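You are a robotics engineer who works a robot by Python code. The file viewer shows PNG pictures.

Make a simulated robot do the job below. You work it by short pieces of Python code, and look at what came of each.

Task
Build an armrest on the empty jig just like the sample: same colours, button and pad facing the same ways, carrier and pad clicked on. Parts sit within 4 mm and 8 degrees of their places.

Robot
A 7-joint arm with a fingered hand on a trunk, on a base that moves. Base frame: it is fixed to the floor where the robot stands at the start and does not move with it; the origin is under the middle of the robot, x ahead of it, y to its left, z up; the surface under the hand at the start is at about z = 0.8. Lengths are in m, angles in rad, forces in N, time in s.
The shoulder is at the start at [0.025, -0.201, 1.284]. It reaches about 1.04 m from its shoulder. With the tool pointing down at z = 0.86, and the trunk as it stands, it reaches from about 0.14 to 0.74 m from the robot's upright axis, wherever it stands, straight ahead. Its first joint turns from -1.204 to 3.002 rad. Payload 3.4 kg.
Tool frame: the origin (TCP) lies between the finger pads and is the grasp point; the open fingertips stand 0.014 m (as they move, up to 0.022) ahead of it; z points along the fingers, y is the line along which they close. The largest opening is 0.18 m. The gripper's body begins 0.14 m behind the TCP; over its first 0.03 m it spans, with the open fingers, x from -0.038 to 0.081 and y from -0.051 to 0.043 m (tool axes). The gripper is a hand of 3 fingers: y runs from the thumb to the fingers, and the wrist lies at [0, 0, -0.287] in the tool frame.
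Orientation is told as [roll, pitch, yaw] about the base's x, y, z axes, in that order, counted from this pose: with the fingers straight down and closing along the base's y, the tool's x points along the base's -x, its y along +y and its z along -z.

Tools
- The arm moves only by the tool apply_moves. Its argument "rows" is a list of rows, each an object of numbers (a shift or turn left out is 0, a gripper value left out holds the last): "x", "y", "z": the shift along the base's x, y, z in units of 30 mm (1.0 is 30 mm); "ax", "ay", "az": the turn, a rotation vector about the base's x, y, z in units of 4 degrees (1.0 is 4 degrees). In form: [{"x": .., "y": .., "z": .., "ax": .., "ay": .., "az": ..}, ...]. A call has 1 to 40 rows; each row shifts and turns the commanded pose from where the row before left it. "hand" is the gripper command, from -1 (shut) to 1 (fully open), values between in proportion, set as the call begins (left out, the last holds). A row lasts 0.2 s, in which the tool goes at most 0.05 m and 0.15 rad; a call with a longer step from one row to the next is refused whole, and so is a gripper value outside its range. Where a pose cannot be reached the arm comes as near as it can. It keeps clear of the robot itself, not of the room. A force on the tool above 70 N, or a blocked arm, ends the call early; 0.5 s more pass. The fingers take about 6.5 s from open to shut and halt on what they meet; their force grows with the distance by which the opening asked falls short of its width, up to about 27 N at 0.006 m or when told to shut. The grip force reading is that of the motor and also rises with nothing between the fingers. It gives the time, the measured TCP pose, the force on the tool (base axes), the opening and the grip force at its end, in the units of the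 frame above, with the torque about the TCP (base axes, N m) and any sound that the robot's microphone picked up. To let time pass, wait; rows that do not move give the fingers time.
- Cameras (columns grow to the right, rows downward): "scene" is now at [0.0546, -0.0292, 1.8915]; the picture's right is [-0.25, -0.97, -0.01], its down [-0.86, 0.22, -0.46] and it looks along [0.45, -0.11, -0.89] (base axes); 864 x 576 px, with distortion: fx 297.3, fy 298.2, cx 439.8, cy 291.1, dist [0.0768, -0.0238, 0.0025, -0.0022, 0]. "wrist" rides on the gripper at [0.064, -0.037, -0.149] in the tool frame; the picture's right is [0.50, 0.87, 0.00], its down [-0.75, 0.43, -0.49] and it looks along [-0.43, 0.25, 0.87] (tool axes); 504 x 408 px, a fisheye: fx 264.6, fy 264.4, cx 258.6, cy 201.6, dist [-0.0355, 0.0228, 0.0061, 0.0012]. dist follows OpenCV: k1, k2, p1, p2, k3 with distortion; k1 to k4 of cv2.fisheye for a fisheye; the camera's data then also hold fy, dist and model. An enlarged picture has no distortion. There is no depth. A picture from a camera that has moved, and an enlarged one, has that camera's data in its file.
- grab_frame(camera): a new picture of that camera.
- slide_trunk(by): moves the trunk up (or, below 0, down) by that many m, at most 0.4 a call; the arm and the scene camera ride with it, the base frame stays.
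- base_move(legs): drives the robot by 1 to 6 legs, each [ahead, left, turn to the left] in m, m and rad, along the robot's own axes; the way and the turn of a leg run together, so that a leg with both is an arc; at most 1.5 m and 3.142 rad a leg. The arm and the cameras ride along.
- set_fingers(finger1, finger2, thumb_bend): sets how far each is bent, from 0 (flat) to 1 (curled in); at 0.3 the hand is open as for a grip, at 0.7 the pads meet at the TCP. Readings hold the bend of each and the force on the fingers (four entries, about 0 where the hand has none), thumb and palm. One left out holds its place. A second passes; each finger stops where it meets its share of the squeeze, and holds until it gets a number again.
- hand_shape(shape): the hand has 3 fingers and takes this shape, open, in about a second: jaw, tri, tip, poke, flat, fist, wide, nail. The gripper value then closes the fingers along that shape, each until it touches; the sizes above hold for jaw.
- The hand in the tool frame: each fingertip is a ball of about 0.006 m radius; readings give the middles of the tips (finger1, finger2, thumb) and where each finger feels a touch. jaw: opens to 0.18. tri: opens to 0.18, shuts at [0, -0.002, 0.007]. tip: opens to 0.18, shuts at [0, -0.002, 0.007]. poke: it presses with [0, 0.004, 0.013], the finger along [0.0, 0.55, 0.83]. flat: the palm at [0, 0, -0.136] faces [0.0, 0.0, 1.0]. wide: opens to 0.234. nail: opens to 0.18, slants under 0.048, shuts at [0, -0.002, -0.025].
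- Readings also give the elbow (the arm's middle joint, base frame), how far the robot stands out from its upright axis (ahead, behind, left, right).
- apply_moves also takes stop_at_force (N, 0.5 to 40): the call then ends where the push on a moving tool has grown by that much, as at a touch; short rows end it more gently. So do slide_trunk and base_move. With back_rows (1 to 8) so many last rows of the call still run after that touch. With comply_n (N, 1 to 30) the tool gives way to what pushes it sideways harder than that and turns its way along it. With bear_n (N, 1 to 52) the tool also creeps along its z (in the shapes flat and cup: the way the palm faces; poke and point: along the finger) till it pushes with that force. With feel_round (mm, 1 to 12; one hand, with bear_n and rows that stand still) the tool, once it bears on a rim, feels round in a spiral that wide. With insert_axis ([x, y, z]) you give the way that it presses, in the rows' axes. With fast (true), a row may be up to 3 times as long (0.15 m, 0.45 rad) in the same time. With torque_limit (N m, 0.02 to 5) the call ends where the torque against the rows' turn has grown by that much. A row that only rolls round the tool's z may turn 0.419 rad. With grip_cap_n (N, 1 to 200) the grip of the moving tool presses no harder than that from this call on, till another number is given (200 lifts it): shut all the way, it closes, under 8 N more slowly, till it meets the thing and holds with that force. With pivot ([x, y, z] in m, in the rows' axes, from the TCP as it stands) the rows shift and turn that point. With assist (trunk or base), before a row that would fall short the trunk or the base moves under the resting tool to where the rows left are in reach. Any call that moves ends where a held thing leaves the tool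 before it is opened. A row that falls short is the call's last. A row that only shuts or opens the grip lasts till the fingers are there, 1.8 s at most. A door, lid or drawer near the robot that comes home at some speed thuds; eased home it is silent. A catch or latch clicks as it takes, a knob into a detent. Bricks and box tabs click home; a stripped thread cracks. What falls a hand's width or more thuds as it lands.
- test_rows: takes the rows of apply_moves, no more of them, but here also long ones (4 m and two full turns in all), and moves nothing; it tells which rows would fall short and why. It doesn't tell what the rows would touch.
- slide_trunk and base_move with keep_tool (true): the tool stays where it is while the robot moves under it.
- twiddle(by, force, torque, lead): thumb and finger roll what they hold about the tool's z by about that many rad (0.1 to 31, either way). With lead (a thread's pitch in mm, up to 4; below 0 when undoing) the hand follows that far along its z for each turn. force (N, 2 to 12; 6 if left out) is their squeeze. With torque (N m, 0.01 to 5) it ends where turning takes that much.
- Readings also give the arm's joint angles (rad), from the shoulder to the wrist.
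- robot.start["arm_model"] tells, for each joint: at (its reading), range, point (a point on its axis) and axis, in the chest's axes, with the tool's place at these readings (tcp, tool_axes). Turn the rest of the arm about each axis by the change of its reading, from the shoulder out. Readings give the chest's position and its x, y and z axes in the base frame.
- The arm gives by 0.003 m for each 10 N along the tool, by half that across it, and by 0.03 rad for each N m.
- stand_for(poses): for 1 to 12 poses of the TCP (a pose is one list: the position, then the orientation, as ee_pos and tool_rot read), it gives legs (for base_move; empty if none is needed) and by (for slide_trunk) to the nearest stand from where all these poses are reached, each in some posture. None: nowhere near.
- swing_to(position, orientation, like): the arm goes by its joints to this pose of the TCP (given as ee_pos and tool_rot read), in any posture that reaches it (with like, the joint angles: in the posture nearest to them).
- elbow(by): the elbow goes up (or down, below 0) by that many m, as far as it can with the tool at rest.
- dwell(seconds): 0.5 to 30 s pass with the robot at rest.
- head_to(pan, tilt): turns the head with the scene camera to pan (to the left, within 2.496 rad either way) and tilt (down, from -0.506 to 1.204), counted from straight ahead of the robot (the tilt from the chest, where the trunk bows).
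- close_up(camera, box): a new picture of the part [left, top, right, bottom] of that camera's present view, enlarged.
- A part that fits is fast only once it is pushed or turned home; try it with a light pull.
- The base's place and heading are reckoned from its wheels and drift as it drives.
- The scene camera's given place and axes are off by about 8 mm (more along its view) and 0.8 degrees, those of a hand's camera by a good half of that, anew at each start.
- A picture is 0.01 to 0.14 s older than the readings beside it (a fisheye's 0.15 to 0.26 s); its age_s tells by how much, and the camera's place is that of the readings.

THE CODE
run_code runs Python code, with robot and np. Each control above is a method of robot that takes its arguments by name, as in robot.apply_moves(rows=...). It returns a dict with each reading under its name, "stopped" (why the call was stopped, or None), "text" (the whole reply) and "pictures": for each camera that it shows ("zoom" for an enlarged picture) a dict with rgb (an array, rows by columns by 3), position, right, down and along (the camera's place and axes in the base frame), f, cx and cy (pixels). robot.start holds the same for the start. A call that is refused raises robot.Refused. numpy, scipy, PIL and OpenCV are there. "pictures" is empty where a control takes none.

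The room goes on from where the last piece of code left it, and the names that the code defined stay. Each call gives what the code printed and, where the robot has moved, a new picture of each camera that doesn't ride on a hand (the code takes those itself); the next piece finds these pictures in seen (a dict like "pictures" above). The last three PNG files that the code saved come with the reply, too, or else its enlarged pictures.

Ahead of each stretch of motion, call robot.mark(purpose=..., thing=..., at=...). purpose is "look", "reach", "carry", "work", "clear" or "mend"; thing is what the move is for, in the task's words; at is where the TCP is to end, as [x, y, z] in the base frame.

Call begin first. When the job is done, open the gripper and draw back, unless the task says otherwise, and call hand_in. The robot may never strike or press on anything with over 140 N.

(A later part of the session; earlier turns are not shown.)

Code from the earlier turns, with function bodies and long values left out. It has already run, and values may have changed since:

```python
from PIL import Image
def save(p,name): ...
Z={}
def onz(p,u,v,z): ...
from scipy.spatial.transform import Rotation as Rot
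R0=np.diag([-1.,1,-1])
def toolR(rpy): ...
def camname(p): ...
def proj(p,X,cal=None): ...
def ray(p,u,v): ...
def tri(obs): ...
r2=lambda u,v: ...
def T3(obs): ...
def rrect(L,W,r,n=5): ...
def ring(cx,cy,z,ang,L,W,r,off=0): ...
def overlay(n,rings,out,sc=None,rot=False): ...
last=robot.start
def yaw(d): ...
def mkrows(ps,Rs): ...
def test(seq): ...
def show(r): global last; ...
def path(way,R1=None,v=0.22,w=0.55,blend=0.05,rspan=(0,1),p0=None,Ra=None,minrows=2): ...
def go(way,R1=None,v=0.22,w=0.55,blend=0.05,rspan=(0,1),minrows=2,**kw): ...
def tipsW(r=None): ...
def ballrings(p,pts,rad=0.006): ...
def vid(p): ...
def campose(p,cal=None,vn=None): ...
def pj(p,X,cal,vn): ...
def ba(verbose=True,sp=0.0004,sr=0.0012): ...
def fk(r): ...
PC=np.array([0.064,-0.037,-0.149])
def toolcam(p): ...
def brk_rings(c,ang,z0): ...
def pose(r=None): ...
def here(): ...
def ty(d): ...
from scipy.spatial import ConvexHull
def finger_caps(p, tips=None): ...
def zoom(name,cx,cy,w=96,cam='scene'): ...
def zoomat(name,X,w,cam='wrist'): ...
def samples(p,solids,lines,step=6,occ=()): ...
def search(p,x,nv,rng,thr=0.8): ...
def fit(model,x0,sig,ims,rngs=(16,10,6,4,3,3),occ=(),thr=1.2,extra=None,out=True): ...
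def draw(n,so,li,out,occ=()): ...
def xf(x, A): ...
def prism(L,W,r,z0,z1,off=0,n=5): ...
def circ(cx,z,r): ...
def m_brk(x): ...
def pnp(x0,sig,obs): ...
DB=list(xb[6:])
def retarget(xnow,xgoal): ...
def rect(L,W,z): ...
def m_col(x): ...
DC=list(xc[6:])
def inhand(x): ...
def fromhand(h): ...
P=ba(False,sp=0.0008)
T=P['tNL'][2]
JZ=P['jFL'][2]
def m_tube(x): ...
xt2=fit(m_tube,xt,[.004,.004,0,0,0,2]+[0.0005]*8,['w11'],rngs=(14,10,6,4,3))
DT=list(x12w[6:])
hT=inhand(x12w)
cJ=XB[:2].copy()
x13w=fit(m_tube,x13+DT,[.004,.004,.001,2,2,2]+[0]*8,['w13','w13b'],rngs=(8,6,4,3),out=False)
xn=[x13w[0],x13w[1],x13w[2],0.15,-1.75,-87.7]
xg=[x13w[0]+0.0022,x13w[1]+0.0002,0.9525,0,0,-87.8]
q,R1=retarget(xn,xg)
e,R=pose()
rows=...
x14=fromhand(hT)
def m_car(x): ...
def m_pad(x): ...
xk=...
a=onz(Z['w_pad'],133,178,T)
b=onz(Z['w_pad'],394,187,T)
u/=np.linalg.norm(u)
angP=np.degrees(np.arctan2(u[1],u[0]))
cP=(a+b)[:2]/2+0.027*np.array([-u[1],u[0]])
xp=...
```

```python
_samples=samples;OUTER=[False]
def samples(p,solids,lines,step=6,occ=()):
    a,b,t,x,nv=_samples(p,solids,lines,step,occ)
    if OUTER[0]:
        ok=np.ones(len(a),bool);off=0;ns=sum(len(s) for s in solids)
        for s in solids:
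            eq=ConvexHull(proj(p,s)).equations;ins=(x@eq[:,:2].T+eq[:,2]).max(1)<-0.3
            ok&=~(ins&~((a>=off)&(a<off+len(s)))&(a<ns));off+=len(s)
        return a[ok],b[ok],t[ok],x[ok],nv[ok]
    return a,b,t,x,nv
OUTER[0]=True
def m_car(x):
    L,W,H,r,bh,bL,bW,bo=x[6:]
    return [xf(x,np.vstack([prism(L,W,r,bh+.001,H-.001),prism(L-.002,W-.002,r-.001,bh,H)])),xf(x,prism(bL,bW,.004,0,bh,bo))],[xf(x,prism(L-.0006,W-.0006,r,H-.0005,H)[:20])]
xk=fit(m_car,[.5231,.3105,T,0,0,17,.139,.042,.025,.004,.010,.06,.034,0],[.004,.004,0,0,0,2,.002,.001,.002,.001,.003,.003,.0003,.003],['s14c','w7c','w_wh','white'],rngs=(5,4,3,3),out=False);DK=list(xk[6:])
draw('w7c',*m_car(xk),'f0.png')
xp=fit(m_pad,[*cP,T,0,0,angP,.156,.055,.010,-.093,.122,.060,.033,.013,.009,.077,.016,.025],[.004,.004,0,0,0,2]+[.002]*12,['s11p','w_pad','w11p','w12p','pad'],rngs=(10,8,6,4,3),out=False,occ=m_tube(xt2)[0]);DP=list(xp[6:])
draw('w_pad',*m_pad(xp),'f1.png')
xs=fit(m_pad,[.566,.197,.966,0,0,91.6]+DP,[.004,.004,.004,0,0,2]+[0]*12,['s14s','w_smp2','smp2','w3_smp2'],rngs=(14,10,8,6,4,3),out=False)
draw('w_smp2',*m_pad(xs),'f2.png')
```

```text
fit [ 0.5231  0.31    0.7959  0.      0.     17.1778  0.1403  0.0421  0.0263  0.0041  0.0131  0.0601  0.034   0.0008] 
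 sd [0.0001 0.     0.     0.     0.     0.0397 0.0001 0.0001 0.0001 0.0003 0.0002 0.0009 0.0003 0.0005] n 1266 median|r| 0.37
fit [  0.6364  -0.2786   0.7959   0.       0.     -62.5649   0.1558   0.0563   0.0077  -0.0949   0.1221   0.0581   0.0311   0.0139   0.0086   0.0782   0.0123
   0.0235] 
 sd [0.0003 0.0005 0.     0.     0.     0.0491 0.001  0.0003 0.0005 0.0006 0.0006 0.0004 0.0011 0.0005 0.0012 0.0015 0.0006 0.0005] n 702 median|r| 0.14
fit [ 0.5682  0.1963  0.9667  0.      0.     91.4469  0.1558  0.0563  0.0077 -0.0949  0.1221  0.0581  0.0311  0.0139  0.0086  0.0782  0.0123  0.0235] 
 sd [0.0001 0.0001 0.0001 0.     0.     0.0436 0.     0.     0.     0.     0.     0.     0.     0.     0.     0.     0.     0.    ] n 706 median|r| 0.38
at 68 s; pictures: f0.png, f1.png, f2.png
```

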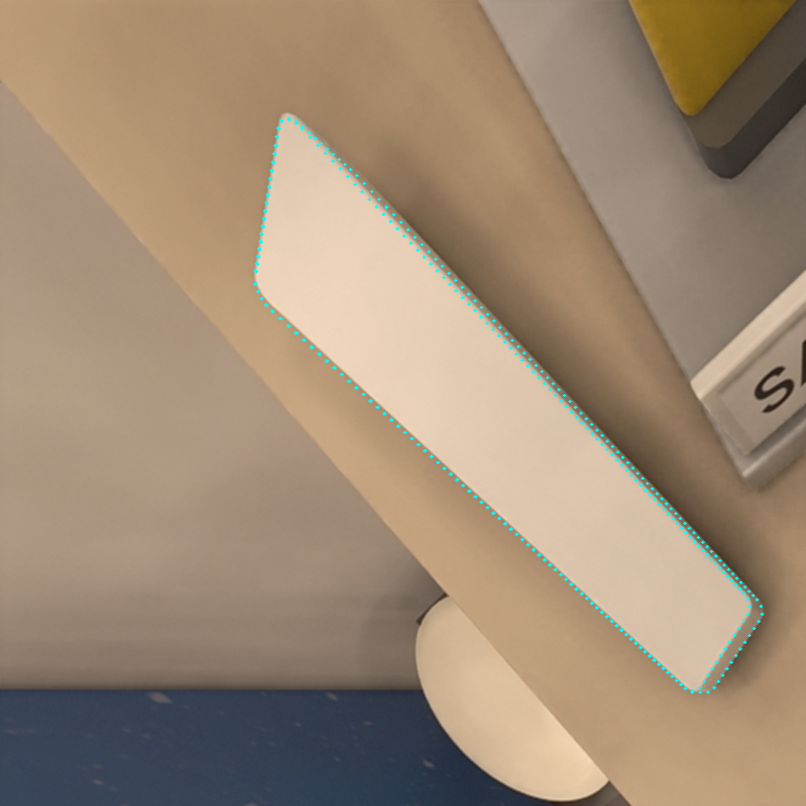

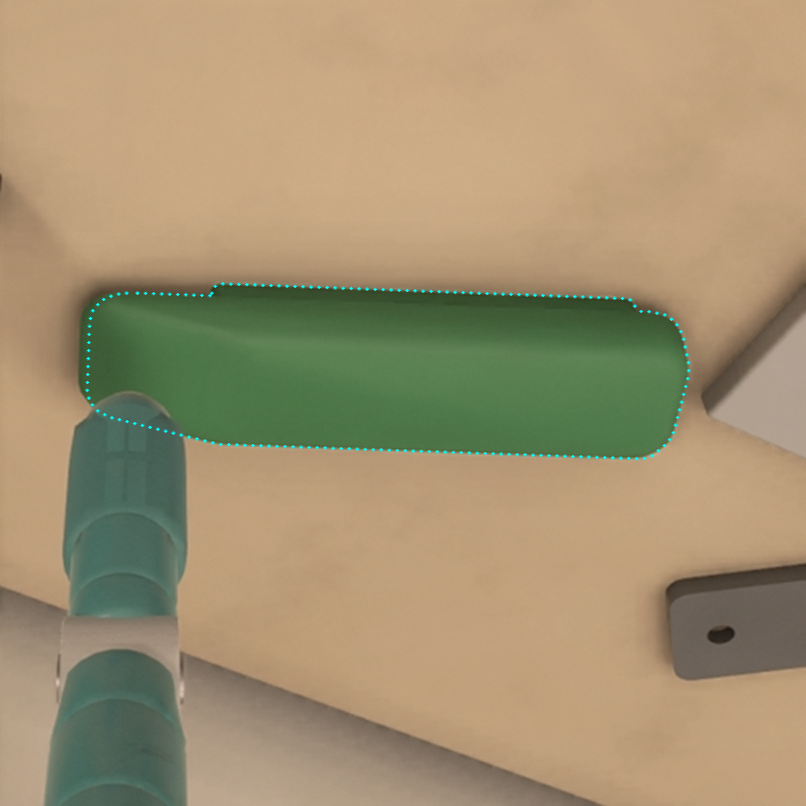

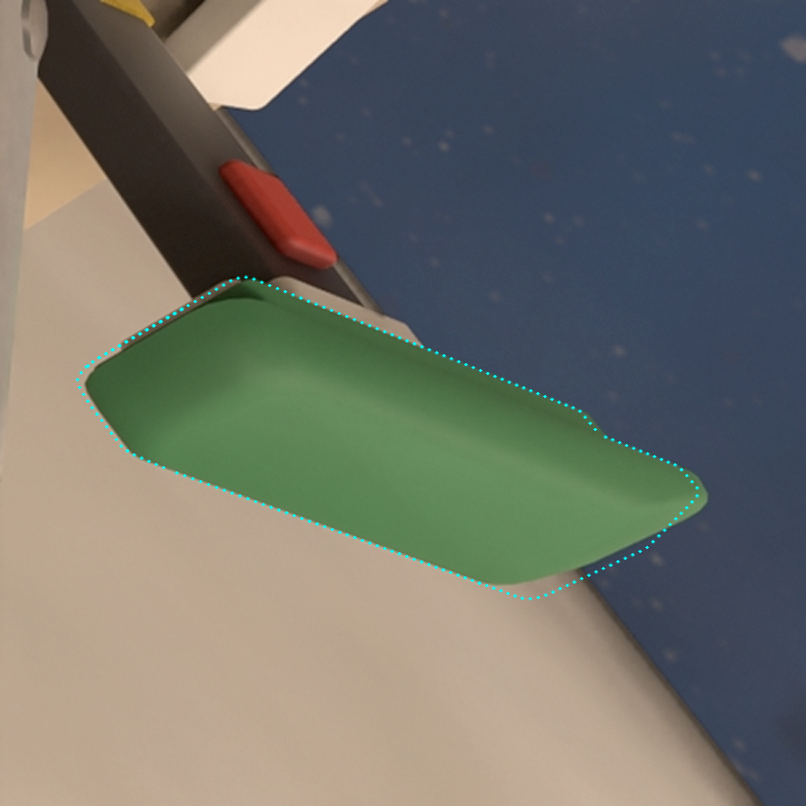

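```python
def box(x0,x1,y0,y1,z0,z1):return np.array([[x,y,z] for x in(x0,x1) for y in(y0,y1) for z in(z0,z1)])
xs2=xs.copy();xs2[10]+=.004
OBST={'pad':m_pad(xs2)[0][0],'skirt':m_pad(xs2)[0][1],'col':box(.546,.584,.168,.225,.80,.97),'sign':box(.499,.507,.139,.251,.80,.843),'jig':box(.495,.69,.134,.256,.79,.808)}
EQ={k:ConvexHull(v).equations for k,v in OBST.items()}
def handpts(e,R,rhos,boxy=False):
    Rt=R.as_matrix()@R0;tips=[[r*np.cos(np.radians(a)),r*np.sin(np.radians(a)),.007] for r,a in zip(rhos,(30,150,270))]
    out=[]
    for i,(A,B,rr) in enumerate(finger_caps({'_tool':(np.array(e),Rt),'_tips':tips,'cam':'wrist'})):
        for s in np.linspace(0,1,8):out.append((A+(B-A)*s,rr-.002,f'f{i//3}l{i%3}'))
    for zz in np.linspace(-.136,-.23,10):
        for a in np.linspace(0,2*np.pi,24):
            q=np.array([np.cos(a),np.sin(a)])*.045
            if boxy:q=np.clip(q*1.4,[-.039,-.043],[.039,.043])
            out.append((e+Rt@[*q,zz],0,'body'))
    out.append((e+Rt@PC,.025,'cam'));return out
def clear(e,R,rhos,boxy=False):
    H=handpts(e,R,rhos,boxy);X=np.array([h[0] for h in H]);rr=np.array([h[1] for h in H]);res={}
    for k,eq in EQ.items():
        d=(X@eq[:,:3].T+eq[:,3]).max(1)-rr;i=d.argmin();res[k]=(round(float(d[i])*1000),H[i][2])
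    return res
angK=xk[5];uK=np.array([np.cos(np.radians(angK)),np.sin(np.radians(angK)),0]);vK=np.array([-uK[1],uK[0],0])
def kgrasp(xk,tilt,s):
    R=yaw(xk[5])*Rot.from_euler('y',-tilt,degrees=True);Rt=R.as_matrix()@R0
    return np.array([xk[0],xk[1],xk[2]+0.019])-s*uK-Rt@[0,-.018,.0065],R
for tilt,s in((10,.005),(12,.005),(14,.003),(12,.01)):
    gk,Rk=kgrasp(xk,tilt,s);print(tilt,s,gk,clear(gk,Rk,(.028,.028,.053)),clear(gk,Rk,(.028,.028,.053),True)['pad'])
gk,Rk=kgrasp(xk,13,.005)
for dd in([-.003,0,.015],[-.01,0,.04],[-.03,0,.07],[-.06,-.01,.11],[-.09,-.03,.15],[-.09,-.1,.18],[-.08,-.2,.2]):print(dd,clear(gk+dd,Rk,(.053,.053,.053)))
e,R=pose();test([([e[0],e[1],1.02],R),(gk+[-.09,-.03,.15],Rk),(gk,Rk)])
```

```text
10 0.005 [0.5119 0.3254 0.8213] {'pad': (5, 'body'), 'skirt': (21, 'f2l2'), 'col': (11, 'f2l2'), 'sign': (11, 'f2l1'), 'jig': (6, 'f2l0')} (2, 'body')
12 0.005 [0.5117 0.3253 0.8212] {'pad': (10, 'body'), 'skirt': (25, 'f2l2'), 'col': (12, 'f2l2'), 'sign': (10, 'f2l1'), 'jig': (6, 'f2l0')} (6, 'body')
14 0.003 [0.5134 0.3258 0.8212] {'pad': (11, 'body'), 'skirt': (27, 'f2l2'), 'col': (13, 'f2l2'), 'sign': (11, 'f2l1'), 'jig': (6, 'f2l0')} (9, 'body')
12 0.01 [0.5069 0.3238 0.8212] {'pad': (13, 'body'), 'skirt': (29, 'body'), 'col': (13, 'f2l1'), 'sign': (5, 'f2l1'), 'jig': (6, 'f2l0')} (11, 'body')
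[-0.003, 0, 0.015] {'pad': (14, 'body'), 'skirt': (25, 'f2l2'), 'col': (14, 'f2l1'), 'sign': (9, 'f2l1'), 'jig': (14, 'f2l0')}
[-0.01, 0, 0.04] {'pad': (23, 'f2l2'), 'skirt': (21, 'f2l2'), 'col': (16, 'f2l1'), 'sign': (11, 'f2l0'), 'jig': (39, 'f2l0')}
[-0.03, 0, 0.07] {'pad': (33, 'f2l1'), 'skirt': (32, 'f2l1'), 'col': (35, 'f2l1'), 'sign': (34, 'f2l0'), 'jig': (69, 'f2l0')}
[-0.06, -0.01, 0.11] {'pad': (56, 'f1l0'), 'skirt': (58, 'f2l1'), 'col': (65, 'f2l1'), 'sign': (74, 'f2l0'), 'jig': (99, 'f0l0')}
[-0.09, -0.03, 0.15] {'pad': (68, 'f1l1'), 'skirt': (89, 'f2l1'), 'col': (95, 'f1l2'), 'sign': (114, 'f2l0'), 'jig': (139, 'f0l0')}
[-0.09, -0.1, 0.18] {'pad': (69, 'f1l0'), 'skirt': (60, 'f1l1'), 'col': (68, 'f1l1'), 'sign': (134, 'f0l0'), 'jig': (169, 'f0l0')}
[-0.08, -0.2, 0.2] {'pad': (68, 'f1l0'), 'skirt': (59, 'f1l0'), 'col': (65, 'f1l0'), 'sign': (154, 'f0l0'), 'jig': (189, 'f0l0')}
every row is in reach
fingertips at the last pose, as now bent (base frame): [[0.495, 0.33, 0.811], [0.526, 0.34, 0.82], [0.519, 0.308, 0.816]]
at 68 s; pictures: scene
```

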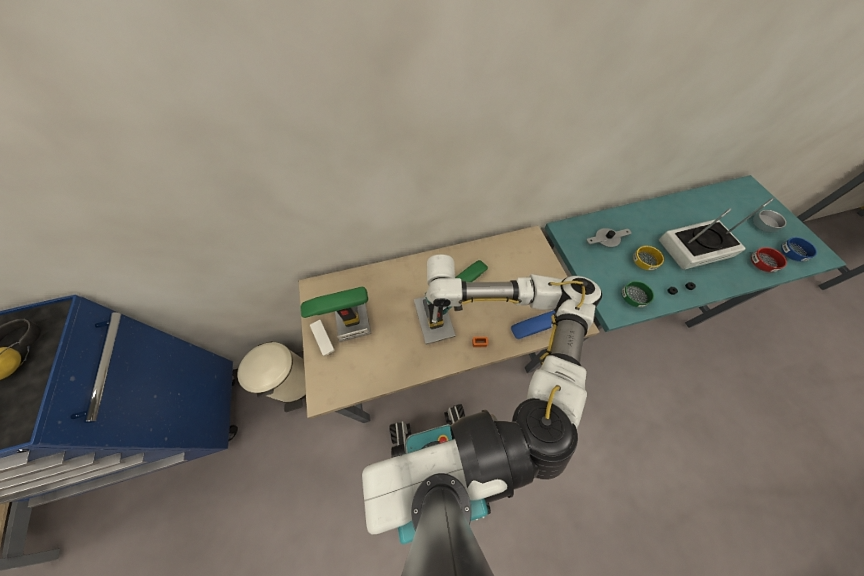

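```python
e,R=pose()
robot.mark(purpose='clear',thing='black tube with the red button',at=[e[0],e[1],1.0])
show(robot.apply_moves(rows=[{}],hand=0.02))
robot.mark(purpose='reach',thing='white carrier',at=list(gk))
go([[e[0],e[1],1.035],[0.41,0.12,1.02],gk+[-.095,-.02,.135],gk+[-.011,0,.043]],Rk,v=0.15,blend=0.045,rspan=(0.2,0.8))
here();zoomat('w15',xk[:3]+[0,0,.02],250);zoomat('s15',xk[:3]+[0,0,.1],110,'scene')
xk2=fit(m_car,xk,[.004,.004,0.001,0,0,2]+[0.0003]*8,['w15'],rngs=(10,6,4,3),out=False);draw('w15',*m_car(xk2),'f0.png');save(Z['W'],'w.png')
```

```text
time=69.4; stopped=None; ee_pos=[0.4761, -0.1274, 0.8964]; tool_rot=[0.026, 0.002, 0.021]; wrist_force=[0.1, -0.1, 0.2]; torque=[0.03, 0.0, -0.03]; gripper_width=0.0904; gripper_force=0.1; bend=[0.5, 0.5, 0.5]; finger forces=[0.0, 0.0, 0.0, 0.1, 0.1, 0.0]; fingertips=[[0.0454, 0.0258, 0.0073], [-0.045, 0.0263, 0.0076], [0.0, -0.0524, 0.0069]]; joint angles=[1.244, 0.801, -1.459, 2.164, 1.302, -1.569, -0.244]; chest position=[0.009, -0.0059, 1.2843] {'mean force': [-0.15, -0.65, 0.62], "joints allow a turn about the tool's z of": [3.316, -2.793]}
time=75.7; stopped=None; ee_pos=[0.5012, 0.3255, 0.8653]; tool_rot=[-0.001, -0.227, 0.298]; wrist_force=[-0.1, -0.4, 0.4]; torque=[0.02, -0.02, 0.02]; gripper_width=0.0908; gripper_force=0.0; bend=[0.5, 0.5, 0.5]; finger forces=[0.0, 0.1, 0.0, 0.0, 0.1, 0.0]; fingertips=[[0.0454, 0.0258, 0.0073], [-0.045, 0.0263, 0.0076], [0.0, -0.0524, 0.0069]]; joint angles=[1.325, -0.312, -1.728, 1.302, 1.119, -1.391, -0.183]; chest position=[0.0084, -0.0001, 1.2845] {"joints allow a turn about the tool's z of": [3.491, -2.793]}
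TCP(cam) [0.5006 0.3252 0.8633] [ -0.0276 -12.8299  17.0224] ee-cam [0.0006 0.0003 0.002 ]
fit [ 0.5246  0.3077  0.796   0.      0.     17.0453  0.1403  0.0421  0.0263  0.0041  0.0131  0.0601  0.034   0.0008] 
 sd [0.0003 0.0001 0.0006 0.     0.     0.13   0.0003 0.0002 0.0003 0.0003 0.0003 0.0003 0.0003 0.0003] n 207 median|r| 0.19
at 76 s; pictures: scene, s15.png, f0.png, w.png
```

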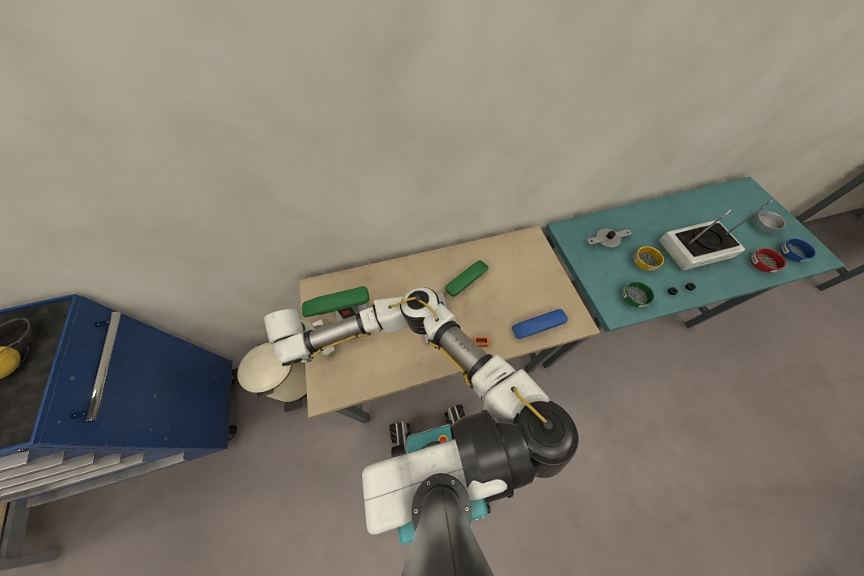

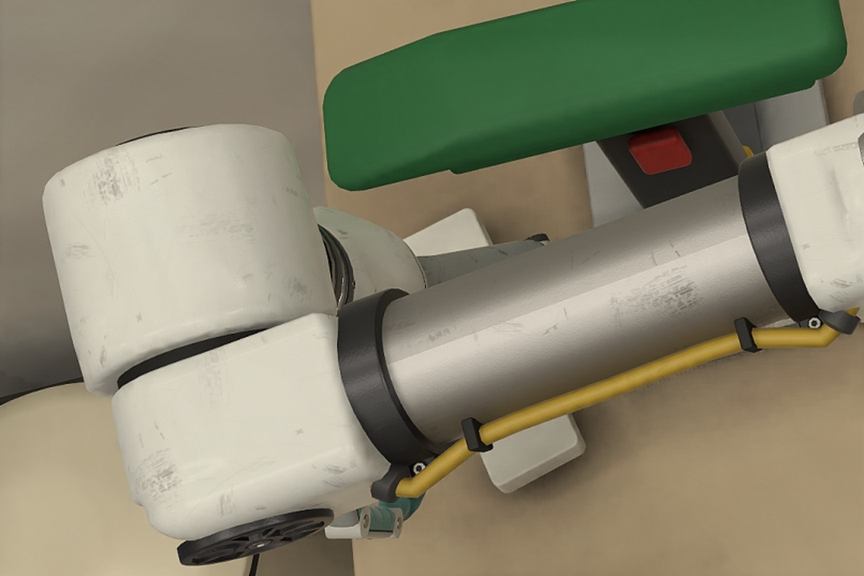

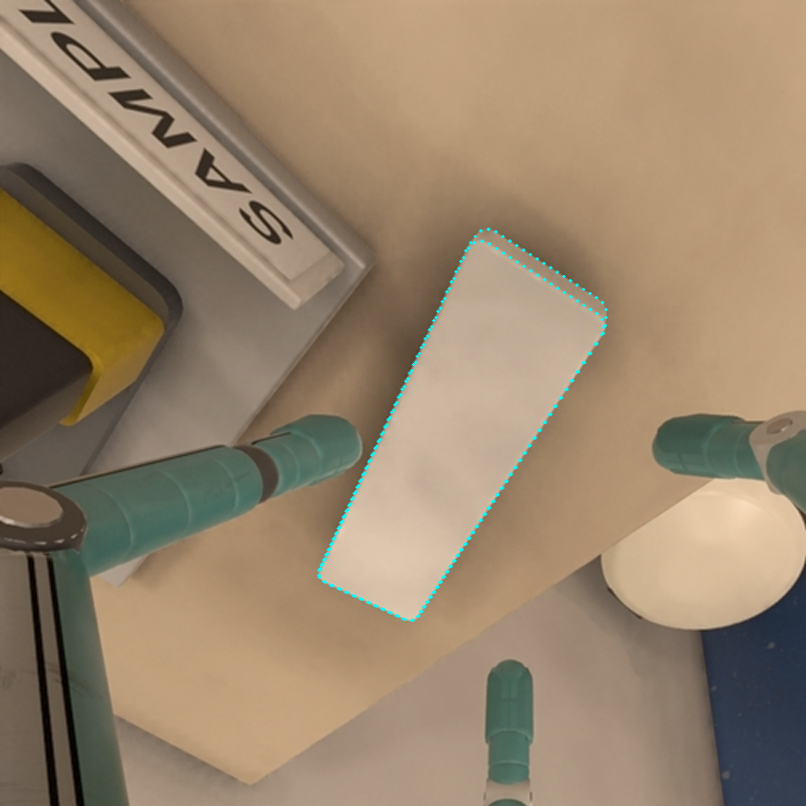

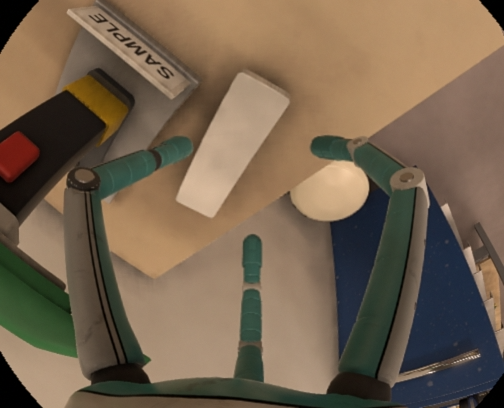

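```python
zoom('w15s',60,170,150,'wrist')
gk,Rk=kgrasp(xk2,13,.005);rows=path([gk],Rk,v=0.025)
show(robot.set_fingers(finger1=0.602,finger2=0.602))
ft=np.array(last['fingertips']);assert 0.0125<ft[0,1]<0.0165 and ft[2,1]<-0.05
show(robot.apply_moves(rows=rows,stop_at_force=3))
here();zoomat('w16',xk[:3]+[0,0,.02],270)
xk3=fit(m_car,xk2,[.004,.004,0.002,0,0,2]+[0]*8,['w16'],rngs=(10,6,4,3),out=False);draw('w16',*m_car(xk3),'f0.png');save(Z['W'],'w.png')
e,Rt=toolcam(Z['W']);print('plate mid in tool',(xk3[:3]+[0,0,.019]-e)@Rt)
```

```text
time=76.8; stopped=None; ee_pos=[0.5013, 0.3253, 0.8653]; tool_rot=[-0.001, -0.227, 0.298]; wrist_force=[0.3, 0.5, 0.7]; torque=[-0.02, -0.04, -0.02]; gripper_width=0.0565; gripper_force=0.1; bend=[0.6, 0.6, 0.5]; finger forces=[0.0, 0.1, 0.0, 0.0, 0.0, 0.1]; fingertips=[[0.0253, 0.0146, 0.007], [-0.0264, 0.0151, 0.0068], [0.0, -0.0524, 0.0069]]; joint angles=[1.325, -0.311, -1.728, 1.302, 1.119, -1.391, -0.183]; chest position=[0.0084, -0.0001, 1.2845] {'mean force': [0.03, -0.11, -0.04]}
time=79.5; stopped=None; ee_pos=[0.5129, 0.3239, 0.8221]; tool_rot=[-0.001, -0.225, 0.298]; wrist_force=[0.0, -1.1, -0.4]; torque=[0.02, -0.03, 0.02]; gripper_width=0.0559; gripper_force=0.1; bend=[0.6, 0.6, 0.5]; finger forces=[0.0, 0.0, 0.0, 0.0, 0.0, 0.0]; fingertips=[[0.0254, 0.0135, 0.007], [-0.0247, 0.0137, 0.0071], [0.0, -0.0524, 0.0069]]; joint angles=[1.265, -0.328, -1.77, 1.204, 1.087, -1.323, -0.23]; chest position=[0.0085, -0.0001, 1.2845] {"joints allow a turn about the tool's z of": [3.316, -2.793]}
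TCP(cam) [0.5133 0.3241 0.8228] [ -0.0645 -12.8533  16.9582] ee-cam [-0.0004 -0.0002 -0.0007]
fit [ 0.5258  0.3095  0.7952  0.      0.     16.944   0.1403  0.0421  0.0263  0.0041  0.0131  0.0601  0.034   0.0008] 
 sd [0.0001 0.0001 0.0003 0.     0.     0.1153 0.     0.     0.     0.     0.     0.     0.     0.    ] n 225 median|r| 0.23
plate mid in tool [-0.0056 -0.0176  0.0101]
at 79 s; pictures: scene, w16.png, f0.png, w.png
```

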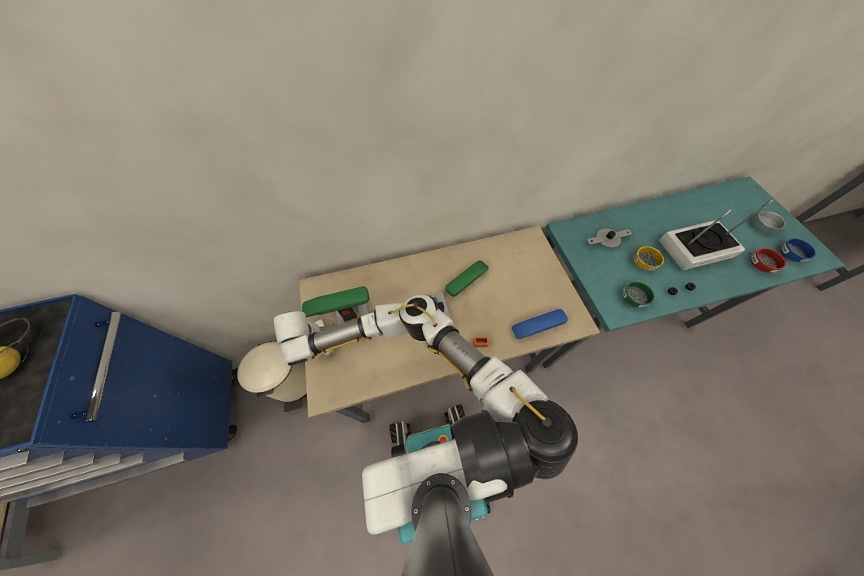

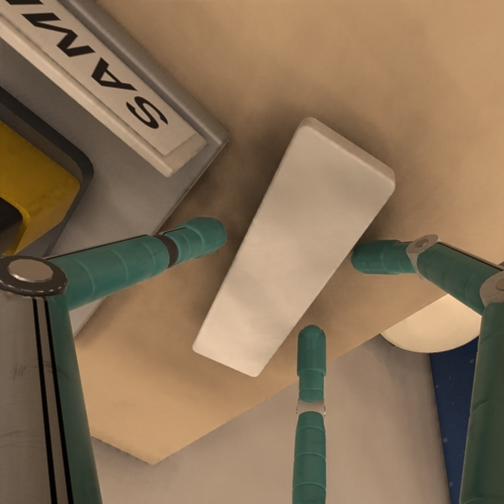

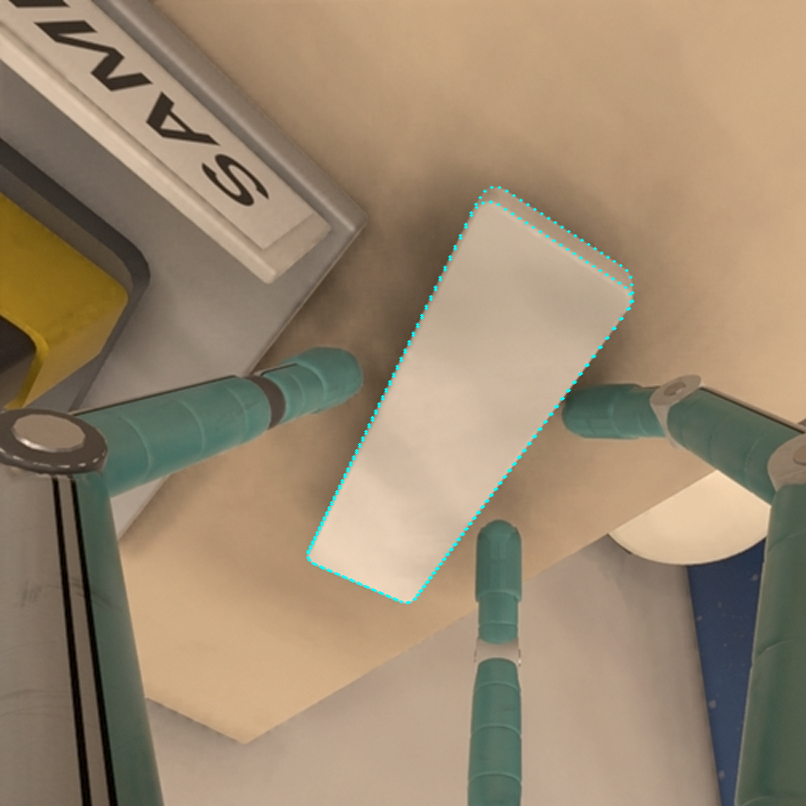

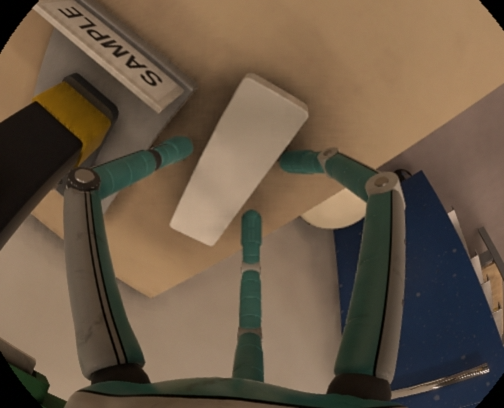

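```python
show(robot.apply_moves(rows=[{'z':-0.001/0.03},{'z':-0.001/0.03}],grip_cap_n=18))
show(robot.set_fingers(finger1=0.675,finger2=0.675,thumb_bend=0.58))
here();zoomat('w17',xk[:3]+[0,0,.02],230)
xk4=fit(m_car,xk3,[.004,.004,0.002,3,3,3]+[0]*8,['w17'],rngs=(14,10,6,4,3))
e,Rt=toolcam(Z['W']);print('plate mid in tool',(xf(xk4,np.array([[0,0,.019]]))[0]-e)@Rt)
```

```text
time=80.1; stopped=None; ee_pos=[0.5139, 0.3232, 0.8207]; tool_rot=[-0.001, -0.227, 0.298]; wrist_force=[0.1, 0.3, 0.6]; torque=[0.0, 0.01, 0.01]; gripper_width=0.0559; gripper_force=0.2; bend=[0.6, 0.6, 0.5]; finger forces=[0.1, 0.1, 0.0, 0.0, 0.0, 0.0]; fingertips=[[0.0254, 0.0135, 0.007], [-0.0247, 0.0137, 0.0071], [0.0, -0.0524, 0.0069]]; joint angles=[1.262, -0.326, -1.773, 1.204, 1.084, -1.321, -0.229]; chest position=[0.0084, -0.0001, 1.2845] {"joints allow a turn about the tool's z of": [3.142, -2.793]}
time=81.3; stopped=None; ee_pos=[0.5139, 0.3235, 0.8209]; tool_rot=[-0.001, -0.227, 0.298]; wrist_force=[1.5, -0.7, 0.9]; torque=[0.03, -0.04, 0.0]; gripper_width=0.0366; gripper_force=9.4; bend=[0.64, 0.63, 0.57]; finger forces=[4.5, 4.6, 0.0, 0.0, 9.5, 0.0]; fingertips=[[0.0163, 0.0121, 0.0093], [-0.0159, 0.0134, 0.0107], [0.0004, -0.0367, 0.0081]]; joint angles=[1.262, -0.328, -1.773, 1.204, 1.084, -1.321, -0.229]; chest position=[0.0083, -0.0002, 1.2845] {'mean force': [0.13, -0.54, 0.44], 'touch': [[0.0169, 0.0089, 0.0053], [-0.0163, 0.0078, 0.009], [-0.0007, -0.0325, 0.008]]}
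TCP(cam) [0.5132 0.322  0.8205] [ -0.0542 -13.0173  16.9713] ee-cam [0.0007 0.0015 0.0004]
fit [ 0.5246  0.3117  0.7968  0.2118 -0.0122 15.5911  0.1403  0.0421  0.0263  0.0041  0.0131  0.0601  0.034   0.0008] 
 sd [0.0002 0.0004 0.0004 0.7325 0.2226 0.0918 0.     0.     0.     0.     0.     0.     0.     0.    ] n 281 median|r| 0.24
plate mid in tool [-0.0067 -0.0132  0.0064]
at 81 s; pictures: scene, w17.png, f0.png
```

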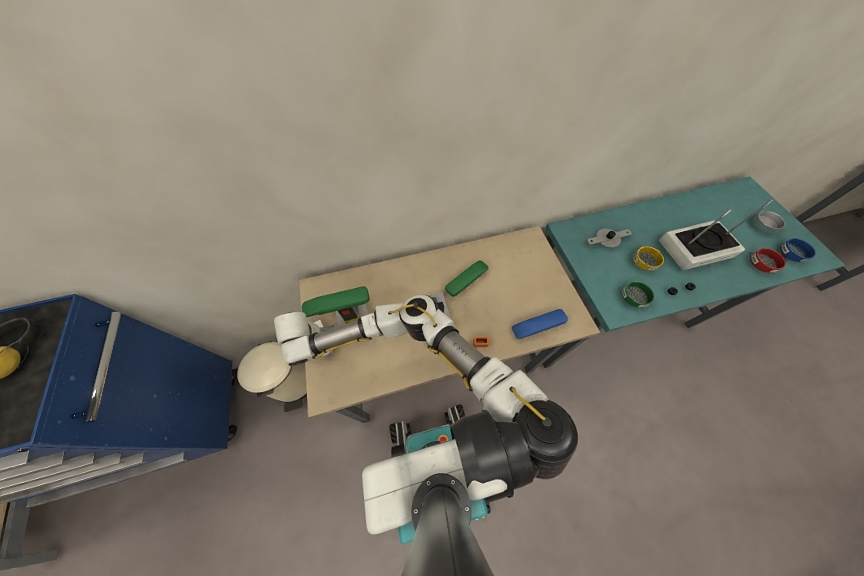

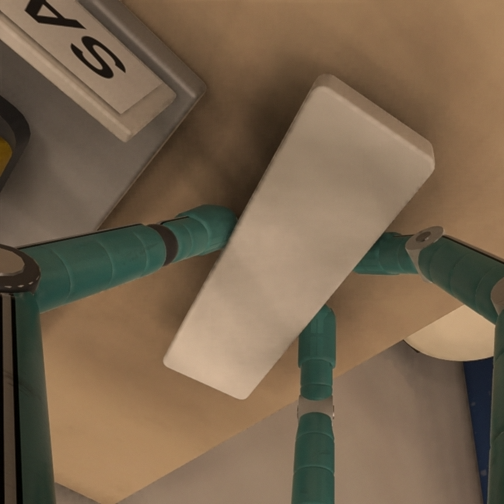

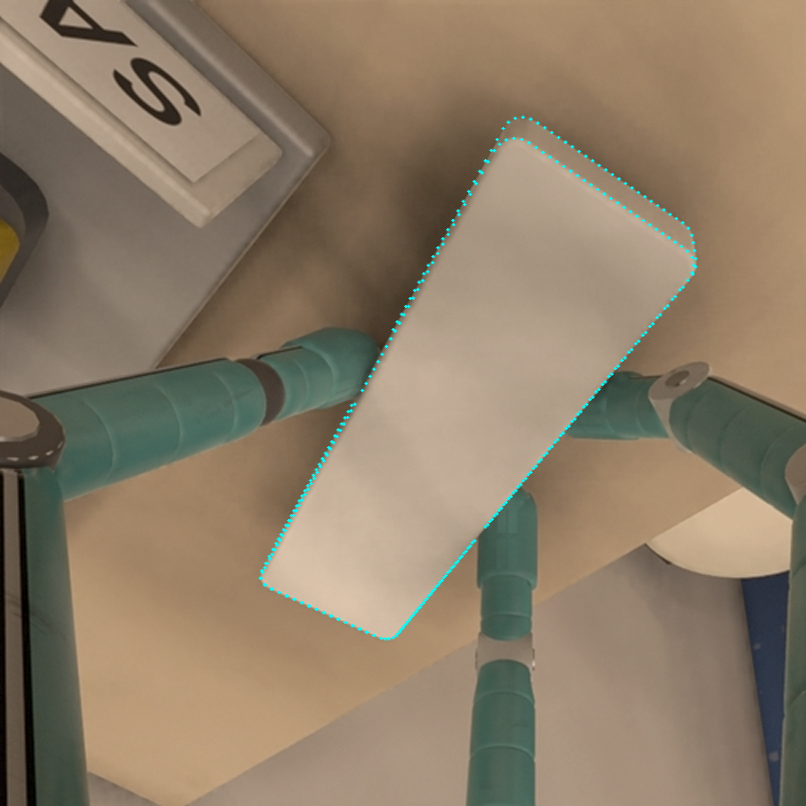

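```python
hK=inhand(xk4);cJ=np.array([0.4762,-0.1168]);TZ=0.9585
p1,R1=retarget(xk4,[*cJ,TZ+0.012,0,0,91.8]);e,R=pose();print(p1,R1.as_euler('xyz',degrees=True))
robot.mark(purpose='carry',thing='white carrier onto the tube',at=list(p1-[0,0,.022]))
go([e+[-.012,0,.045],e+[-.10,-.02,.135],[0.41,0.12,1.04],p1+[0,0,.04],p1],R1,v=0.13,w=0.5,blend=0.04,rspan=(0.3,0.88))
here();x18=fromhand(hK);zoomat('w18',np.array(x18[:3])+[0,0,.0],240);zoomat('s18',[*cJ,.93],90,'scene')
x18w=fit(m_car,x18+DK,[.004,.004,.002,3,3,3]+[0]*8,['w18'],rngs=(14,10,6,4,3),out=False)
x18s=fit(m_car,x18w,[.004,.004,0,1,1,1]+[0]*8,['s18'],rngs=(8,6,4,3),out=False)
occ=m_car(x18w)[0]
def m_stack(x):
    return m_tube(list(x[:6])+DT)[0]+m_col([x[6],x[7],JZ+.0072,0,0,x[8]]+DC)[0]+m_brk([x[9],x[10],JZ,0,0,x[11]]+DB)[0][1:],[]
OUTER[0]=False
ss=fit(m_stack,[*cJ,.8455,0,0,-88.2,*cJ,92,*cJ,2],[.003,.003,.001,.7,.7,1.5,.003,.003,1.5,.003,.003,1.5],['s18'],rngs=(8,6,4,3),occ=occ,out=False)
draw('w18',occ+m_stack(ss)[0],[],'f0.png');draw('s18',m_car(x18s)[0]+m_stack(ss)[0],[],'f1.png')
```

```text
[ 0.4635 -0.1255  0.9942] [ -0.2713 -13.      93.2291]
time=87.8; stopped=None; ee_pos=[0.4632, -0.1252, 0.9955]; tool_rot=[-0.001, -0.232, 1.629]; wrist_force=[0.1, 0.3, -0.6]; torque=[-0.03, -0.01, -0.02]; gripper_width=0.0365; gripper_force=9.5; bend=[0.63, 0.63, 0.57]; finger forces=[4.3, 4.7, 0.0, 0.1, 9.3, 0.0]; fingertips=[[0.0155, 0.0124, 0.01], [-0.0159, 0.0134, 0.0107], [0.0004, -0.0367, 0.0081]]; joint angles=[1.395, 0.953, -1.354, 2.253, 1.592, -1.473, -1.915]; chest position=[0.0091, -0.005, 1.2831] {'touch': [[0.0173, 0.0089, 0.005], [-0.0167, 0.0096, 0.0101], [0.0001, -0.0333, 0.0083]], "joints allow a turn about the tool's z of": [4.887, -1.047]}
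TCP(cam) [ 0.4639 -0.1244  0.9948] [ -0.0771 -13.1026  93.2563] ee-cam [-0.0007 -0.0008  0.0007]
fit [ 0.4753 -0.1157  0.9701 -1.3287  0.8411 92.2464  0.1403  0.0421  0.0263  0.0041  0.0131  0.0601  0.034   0.0008] 
 sd [0.0003 0.0003 0.0004 0.6811 0.2424 0.1077 0.     0.     0.     0.     0.     0.     0.     0.    ] n 246 median|r| 0.26
fit [ 0.4756 -0.1181  0.9701 -0.9371  1.6465 92.1607  0.1403  0.0421  0.0263  0.0041  0.0131  0.0601  0.034   0.0008] 
 sd [0.0003 0.0003 0.     0.4934 0.7065 0.3461 0.     0.     0.     0.     0.     0.     0.     0.    ] n 159 median|r| 0.19
fit [  0.4759  -0.1158   0.8454  -0.0389   0.1477 -87.9004   0.4773  -0.1163  91.8205   0.4772  -0.1168   1.9916] 
 sd [0.0004 0.0002 0.001  0.217  0.2607 0.6179 0.0002 0.0002 0.6299 0.0002 0.0002 0.423 ] n 192 median|r| 0.16
at 88 s; pictures: scene, s18.png, f0.png, f1.png
```

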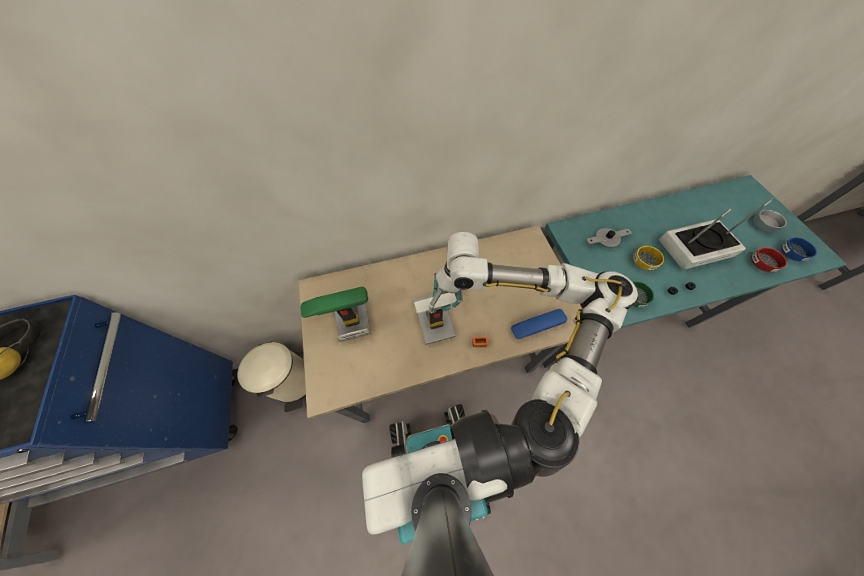

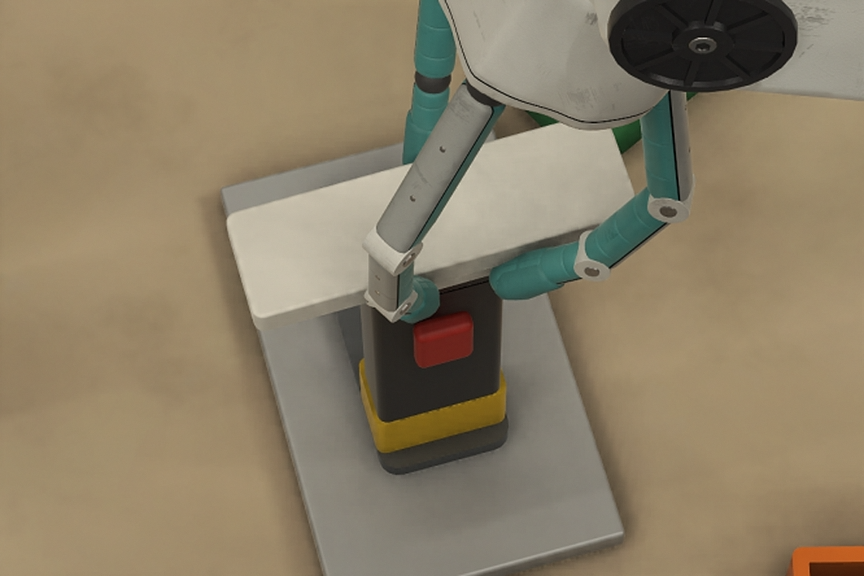

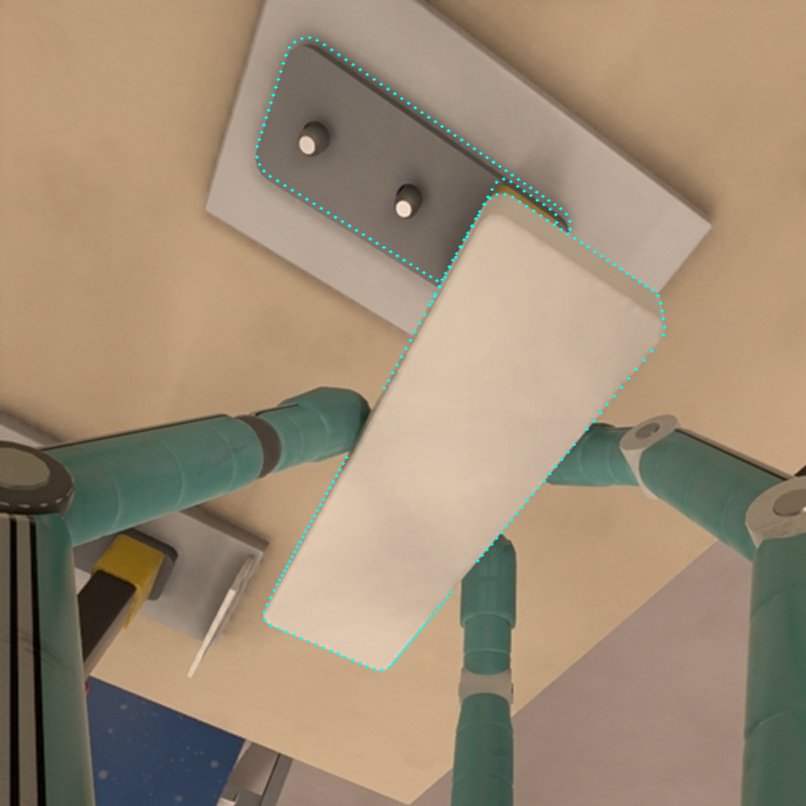

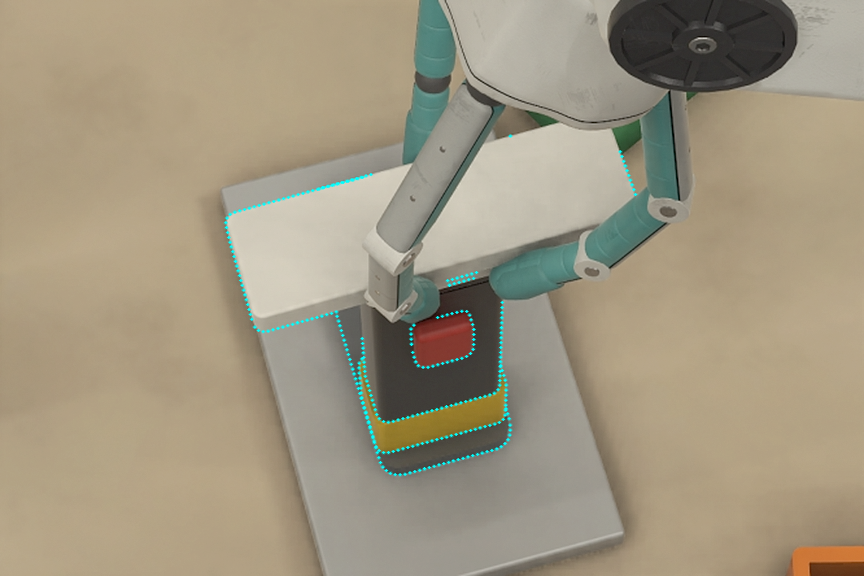

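```python
print(onz(Z['w18'],307/1.6-.2,144.5/1.6-.2,P['pinF'][2])-P['pinF'],onz(Z['w18'],404/1.6-.2,208.5/1.6-.2,P['pinN'][2])-P['pinN'])
xn=[*x18w[:3],-0.9,1.0,92.2];xg=[x18w[0]+0.0005,x18w[1]+0.0017,0.964,0,0,92.1]
hK=inhand(x18w);q,R1=retarget(xn,xg);e,R=pose()
go([q,q-[0,0,.018]],R1,v=0.01,blend=0.002,rspan=(0,.3),stop_at_force=4)
here();x19=fromhand(hK);print(np.array(x19));zoomat('w19',np.array(x19[:3]),240);zoomat('s19',[*cJ,.93],90,'scene')
OUTER[0]=True
x19w=fit(m_car,x19+DK,[.004,.004,.002,3,3,3]+[0]*8,['w19'],rngs=(14,10,6,4,3),out=False)
x19s=fit(m_car,x19w,[.004,.004,0,1,1,1]+[0]*8,['s19'],rngs=(8,6,4,3),out=False)
```

```text
[-0.0001  0.0014  0.    ] [-0.0004  0.0014  0.    ]
time=90.6; stopped=stopped in row 11: the force on the tool changed by as much as was asked; the commanded pose now lies on the row's line, as far along as the tool got; ee_pos=[0.4664, -0.1241, 0.9833]; tool_rot=[0.013, -0.248, 1.625]; wrist_force=[0.1, 0.8, -0.2]; torque=[0.0, 0.02, 0.02]; gripper_width=0.0359; gripper_force=9.7; bend=[0.64, 0.63, 0.57]; finger forces=[4.2, 5.1, 0.1, 0.1, 9.4, 0.0]; fingertips=[[0.0155, 0.0124, 0.01], [-0.0163, 0.0143, 0.0098], [0.0, -0.0364, 0.0069]]; joint angles=[1.367, 0.951, -1.358, 2.232, 1.585, -1.449, -1.936]; chest position=[0.0089, -0.005, 1.2831] {'touch': [[0.0179, 0.0098, 0.0042], [-0.0152, 0.0088, 0.0102], [-0.0005, -0.032, 0.0076]], "joints allow a turn about the tool's z of": [4.887, -1.047], 'stopped in row 11': "the force on the tool changed by as much as was asked; the commanded pose now lies on the row's line, as far along as the tool got"}
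TCP(cam) [ 0.4664 -0.1219  0.9811] [  0.7758 -14.2741  93.0895] ee-cam [-0.     -0.0022  0.0022]
[ 0.4775 -0.1127  0.9563 -0.4817 -0.3172 92.2853]
fit [ 0.4769 -0.1134  0.9568  0.0858  1.4713 92.4892  0.1403  0.0421  0.0263  0.0041  0.0131  0.0601  0.034   0.0008] 
 sd [0.0003 0.0003 0.0004 0.6985 0.2394 0.1164 0.     0.     0.     0.     0.     0.     0.     0.    ] n 243 median|r| 0.25
fit [ 0.4763 -0.1163  0.9568  0.1064  2.1754 92.4318  0.1403  0.0421  0.0263  0.0041  0.0131  0.0601  0.034   0.0008] 
 sd [0.0002 0.0002 0.     0.4588 0.6775 0.3266 0.     0.     0.     0.     0.     0.     0.     0.    ] n 166 median|r| 0.22
at 91 s; pictures: scene, w19.png, s19.png
```

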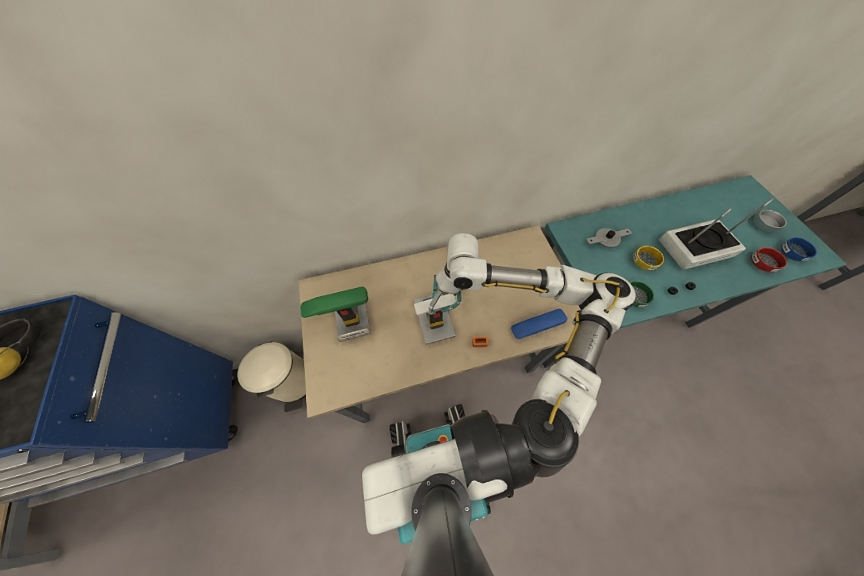

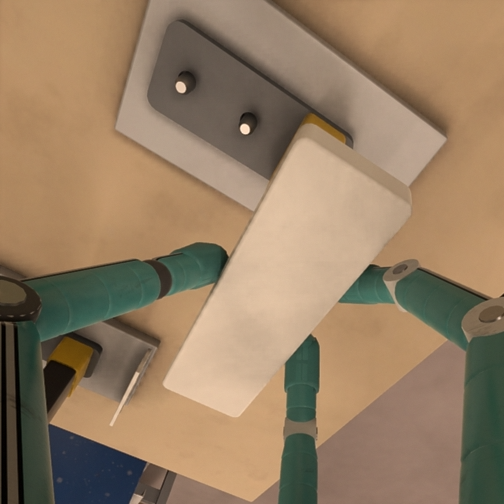

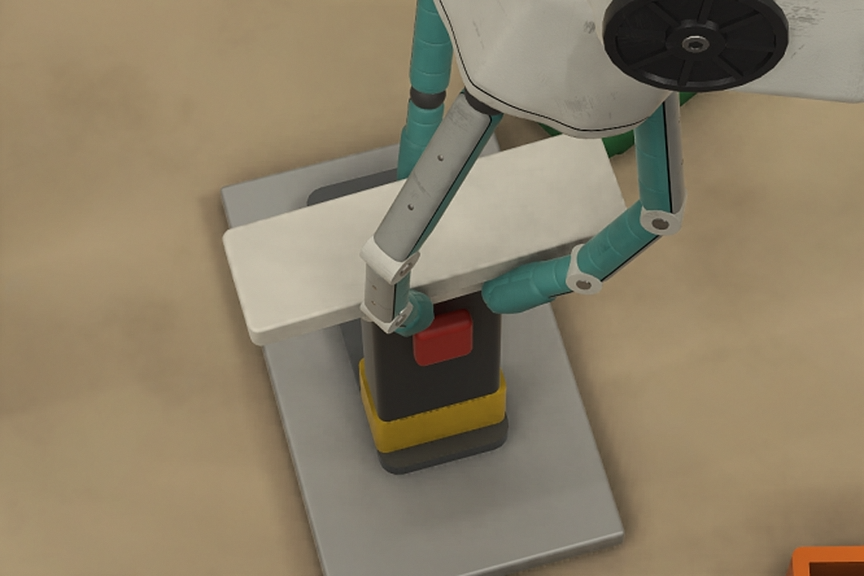

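```python
zoomat('s19b',[*cJ,.95],54,'scene');zoomat('w19b',[.5,-.12,.83],100)
im=Z['s19b']['rgb'];Image.fromarray((255*(im/255.)**0.55).astype(np.uint8)).resize((1296,864),Image.LANCZOS).save('a.png')
OUTER[0]=False
for zz in(0.9568,0.958):
    xx=x19w.copy();xx[2]=zz;x19s=fit(m_car,xx,[.004,.004,0,0,0,1]+[0]*8,['s19b'],rngs=(14,8,6,4,3),out=False)
occ=m_car(x19s)[0]
ss2=fit(m_stack,ss,[.003,.003,.0,.7,.7,1.5,.003,.003,1.5,.003,.003,1.5],['s19b','s19'],rngs=(8,6,4,3),occ=occ,out=False)
print('tube top',xf(ss2,np.array([[0,0,DT[2]]])))
draw('s19b',occ+m_stack(ss2)[0],m_car(x19s)[1],'f1.png')
print(proj(Z['w19b'],P['pinN']),proj(Z['w19b'],P['pinF']))
```

```text
fit [ 0.4762 -0.1162  0.9568  0.0858  1.4713 92.7477  0.1403  0.0421  0.0263  0.0041  0.0131  0.0601  0.034   0.0008] 
 sd [0.     0.0001 0.     0.     0.     0.064  0.     0.     0.     0.     0.     0.     0.     0.    ] n 274 median|r| 0.44
fit [ 0.4756 -0.1159  0.958   0.0858  1.4713 92.7547  0.1403  0.0421  0.0263  0.0041  0.0131  0.0601  0.034   0.0008] 
 sd [0.     0.0001 0.     0.     0.     0.0627 0.     0.     0.     0.     0.     0.     0.     0.    ] n 276 median|r| 0.39
fit [  0.4759  -0.1159   0.8454  -0.4539   0.1047 -87.9682   0.4772  -0.1163  91.5552   0.4773  -0.117    1.8956] 
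 sd [0.0001 0.0001 0.     0.1031 0.1375 0.3139 0.0001 0.0001 0.4204 0.0001 0.0001 0.2108] n 418 median|r| 0.24
tube top [[ 0.4768 -0.1161  0.9583]]
[[186.0603 254.9608]] [[ 35.8574 156.3056]]
at 91 s; pictures: w19b.png, a.png, f1.png
```

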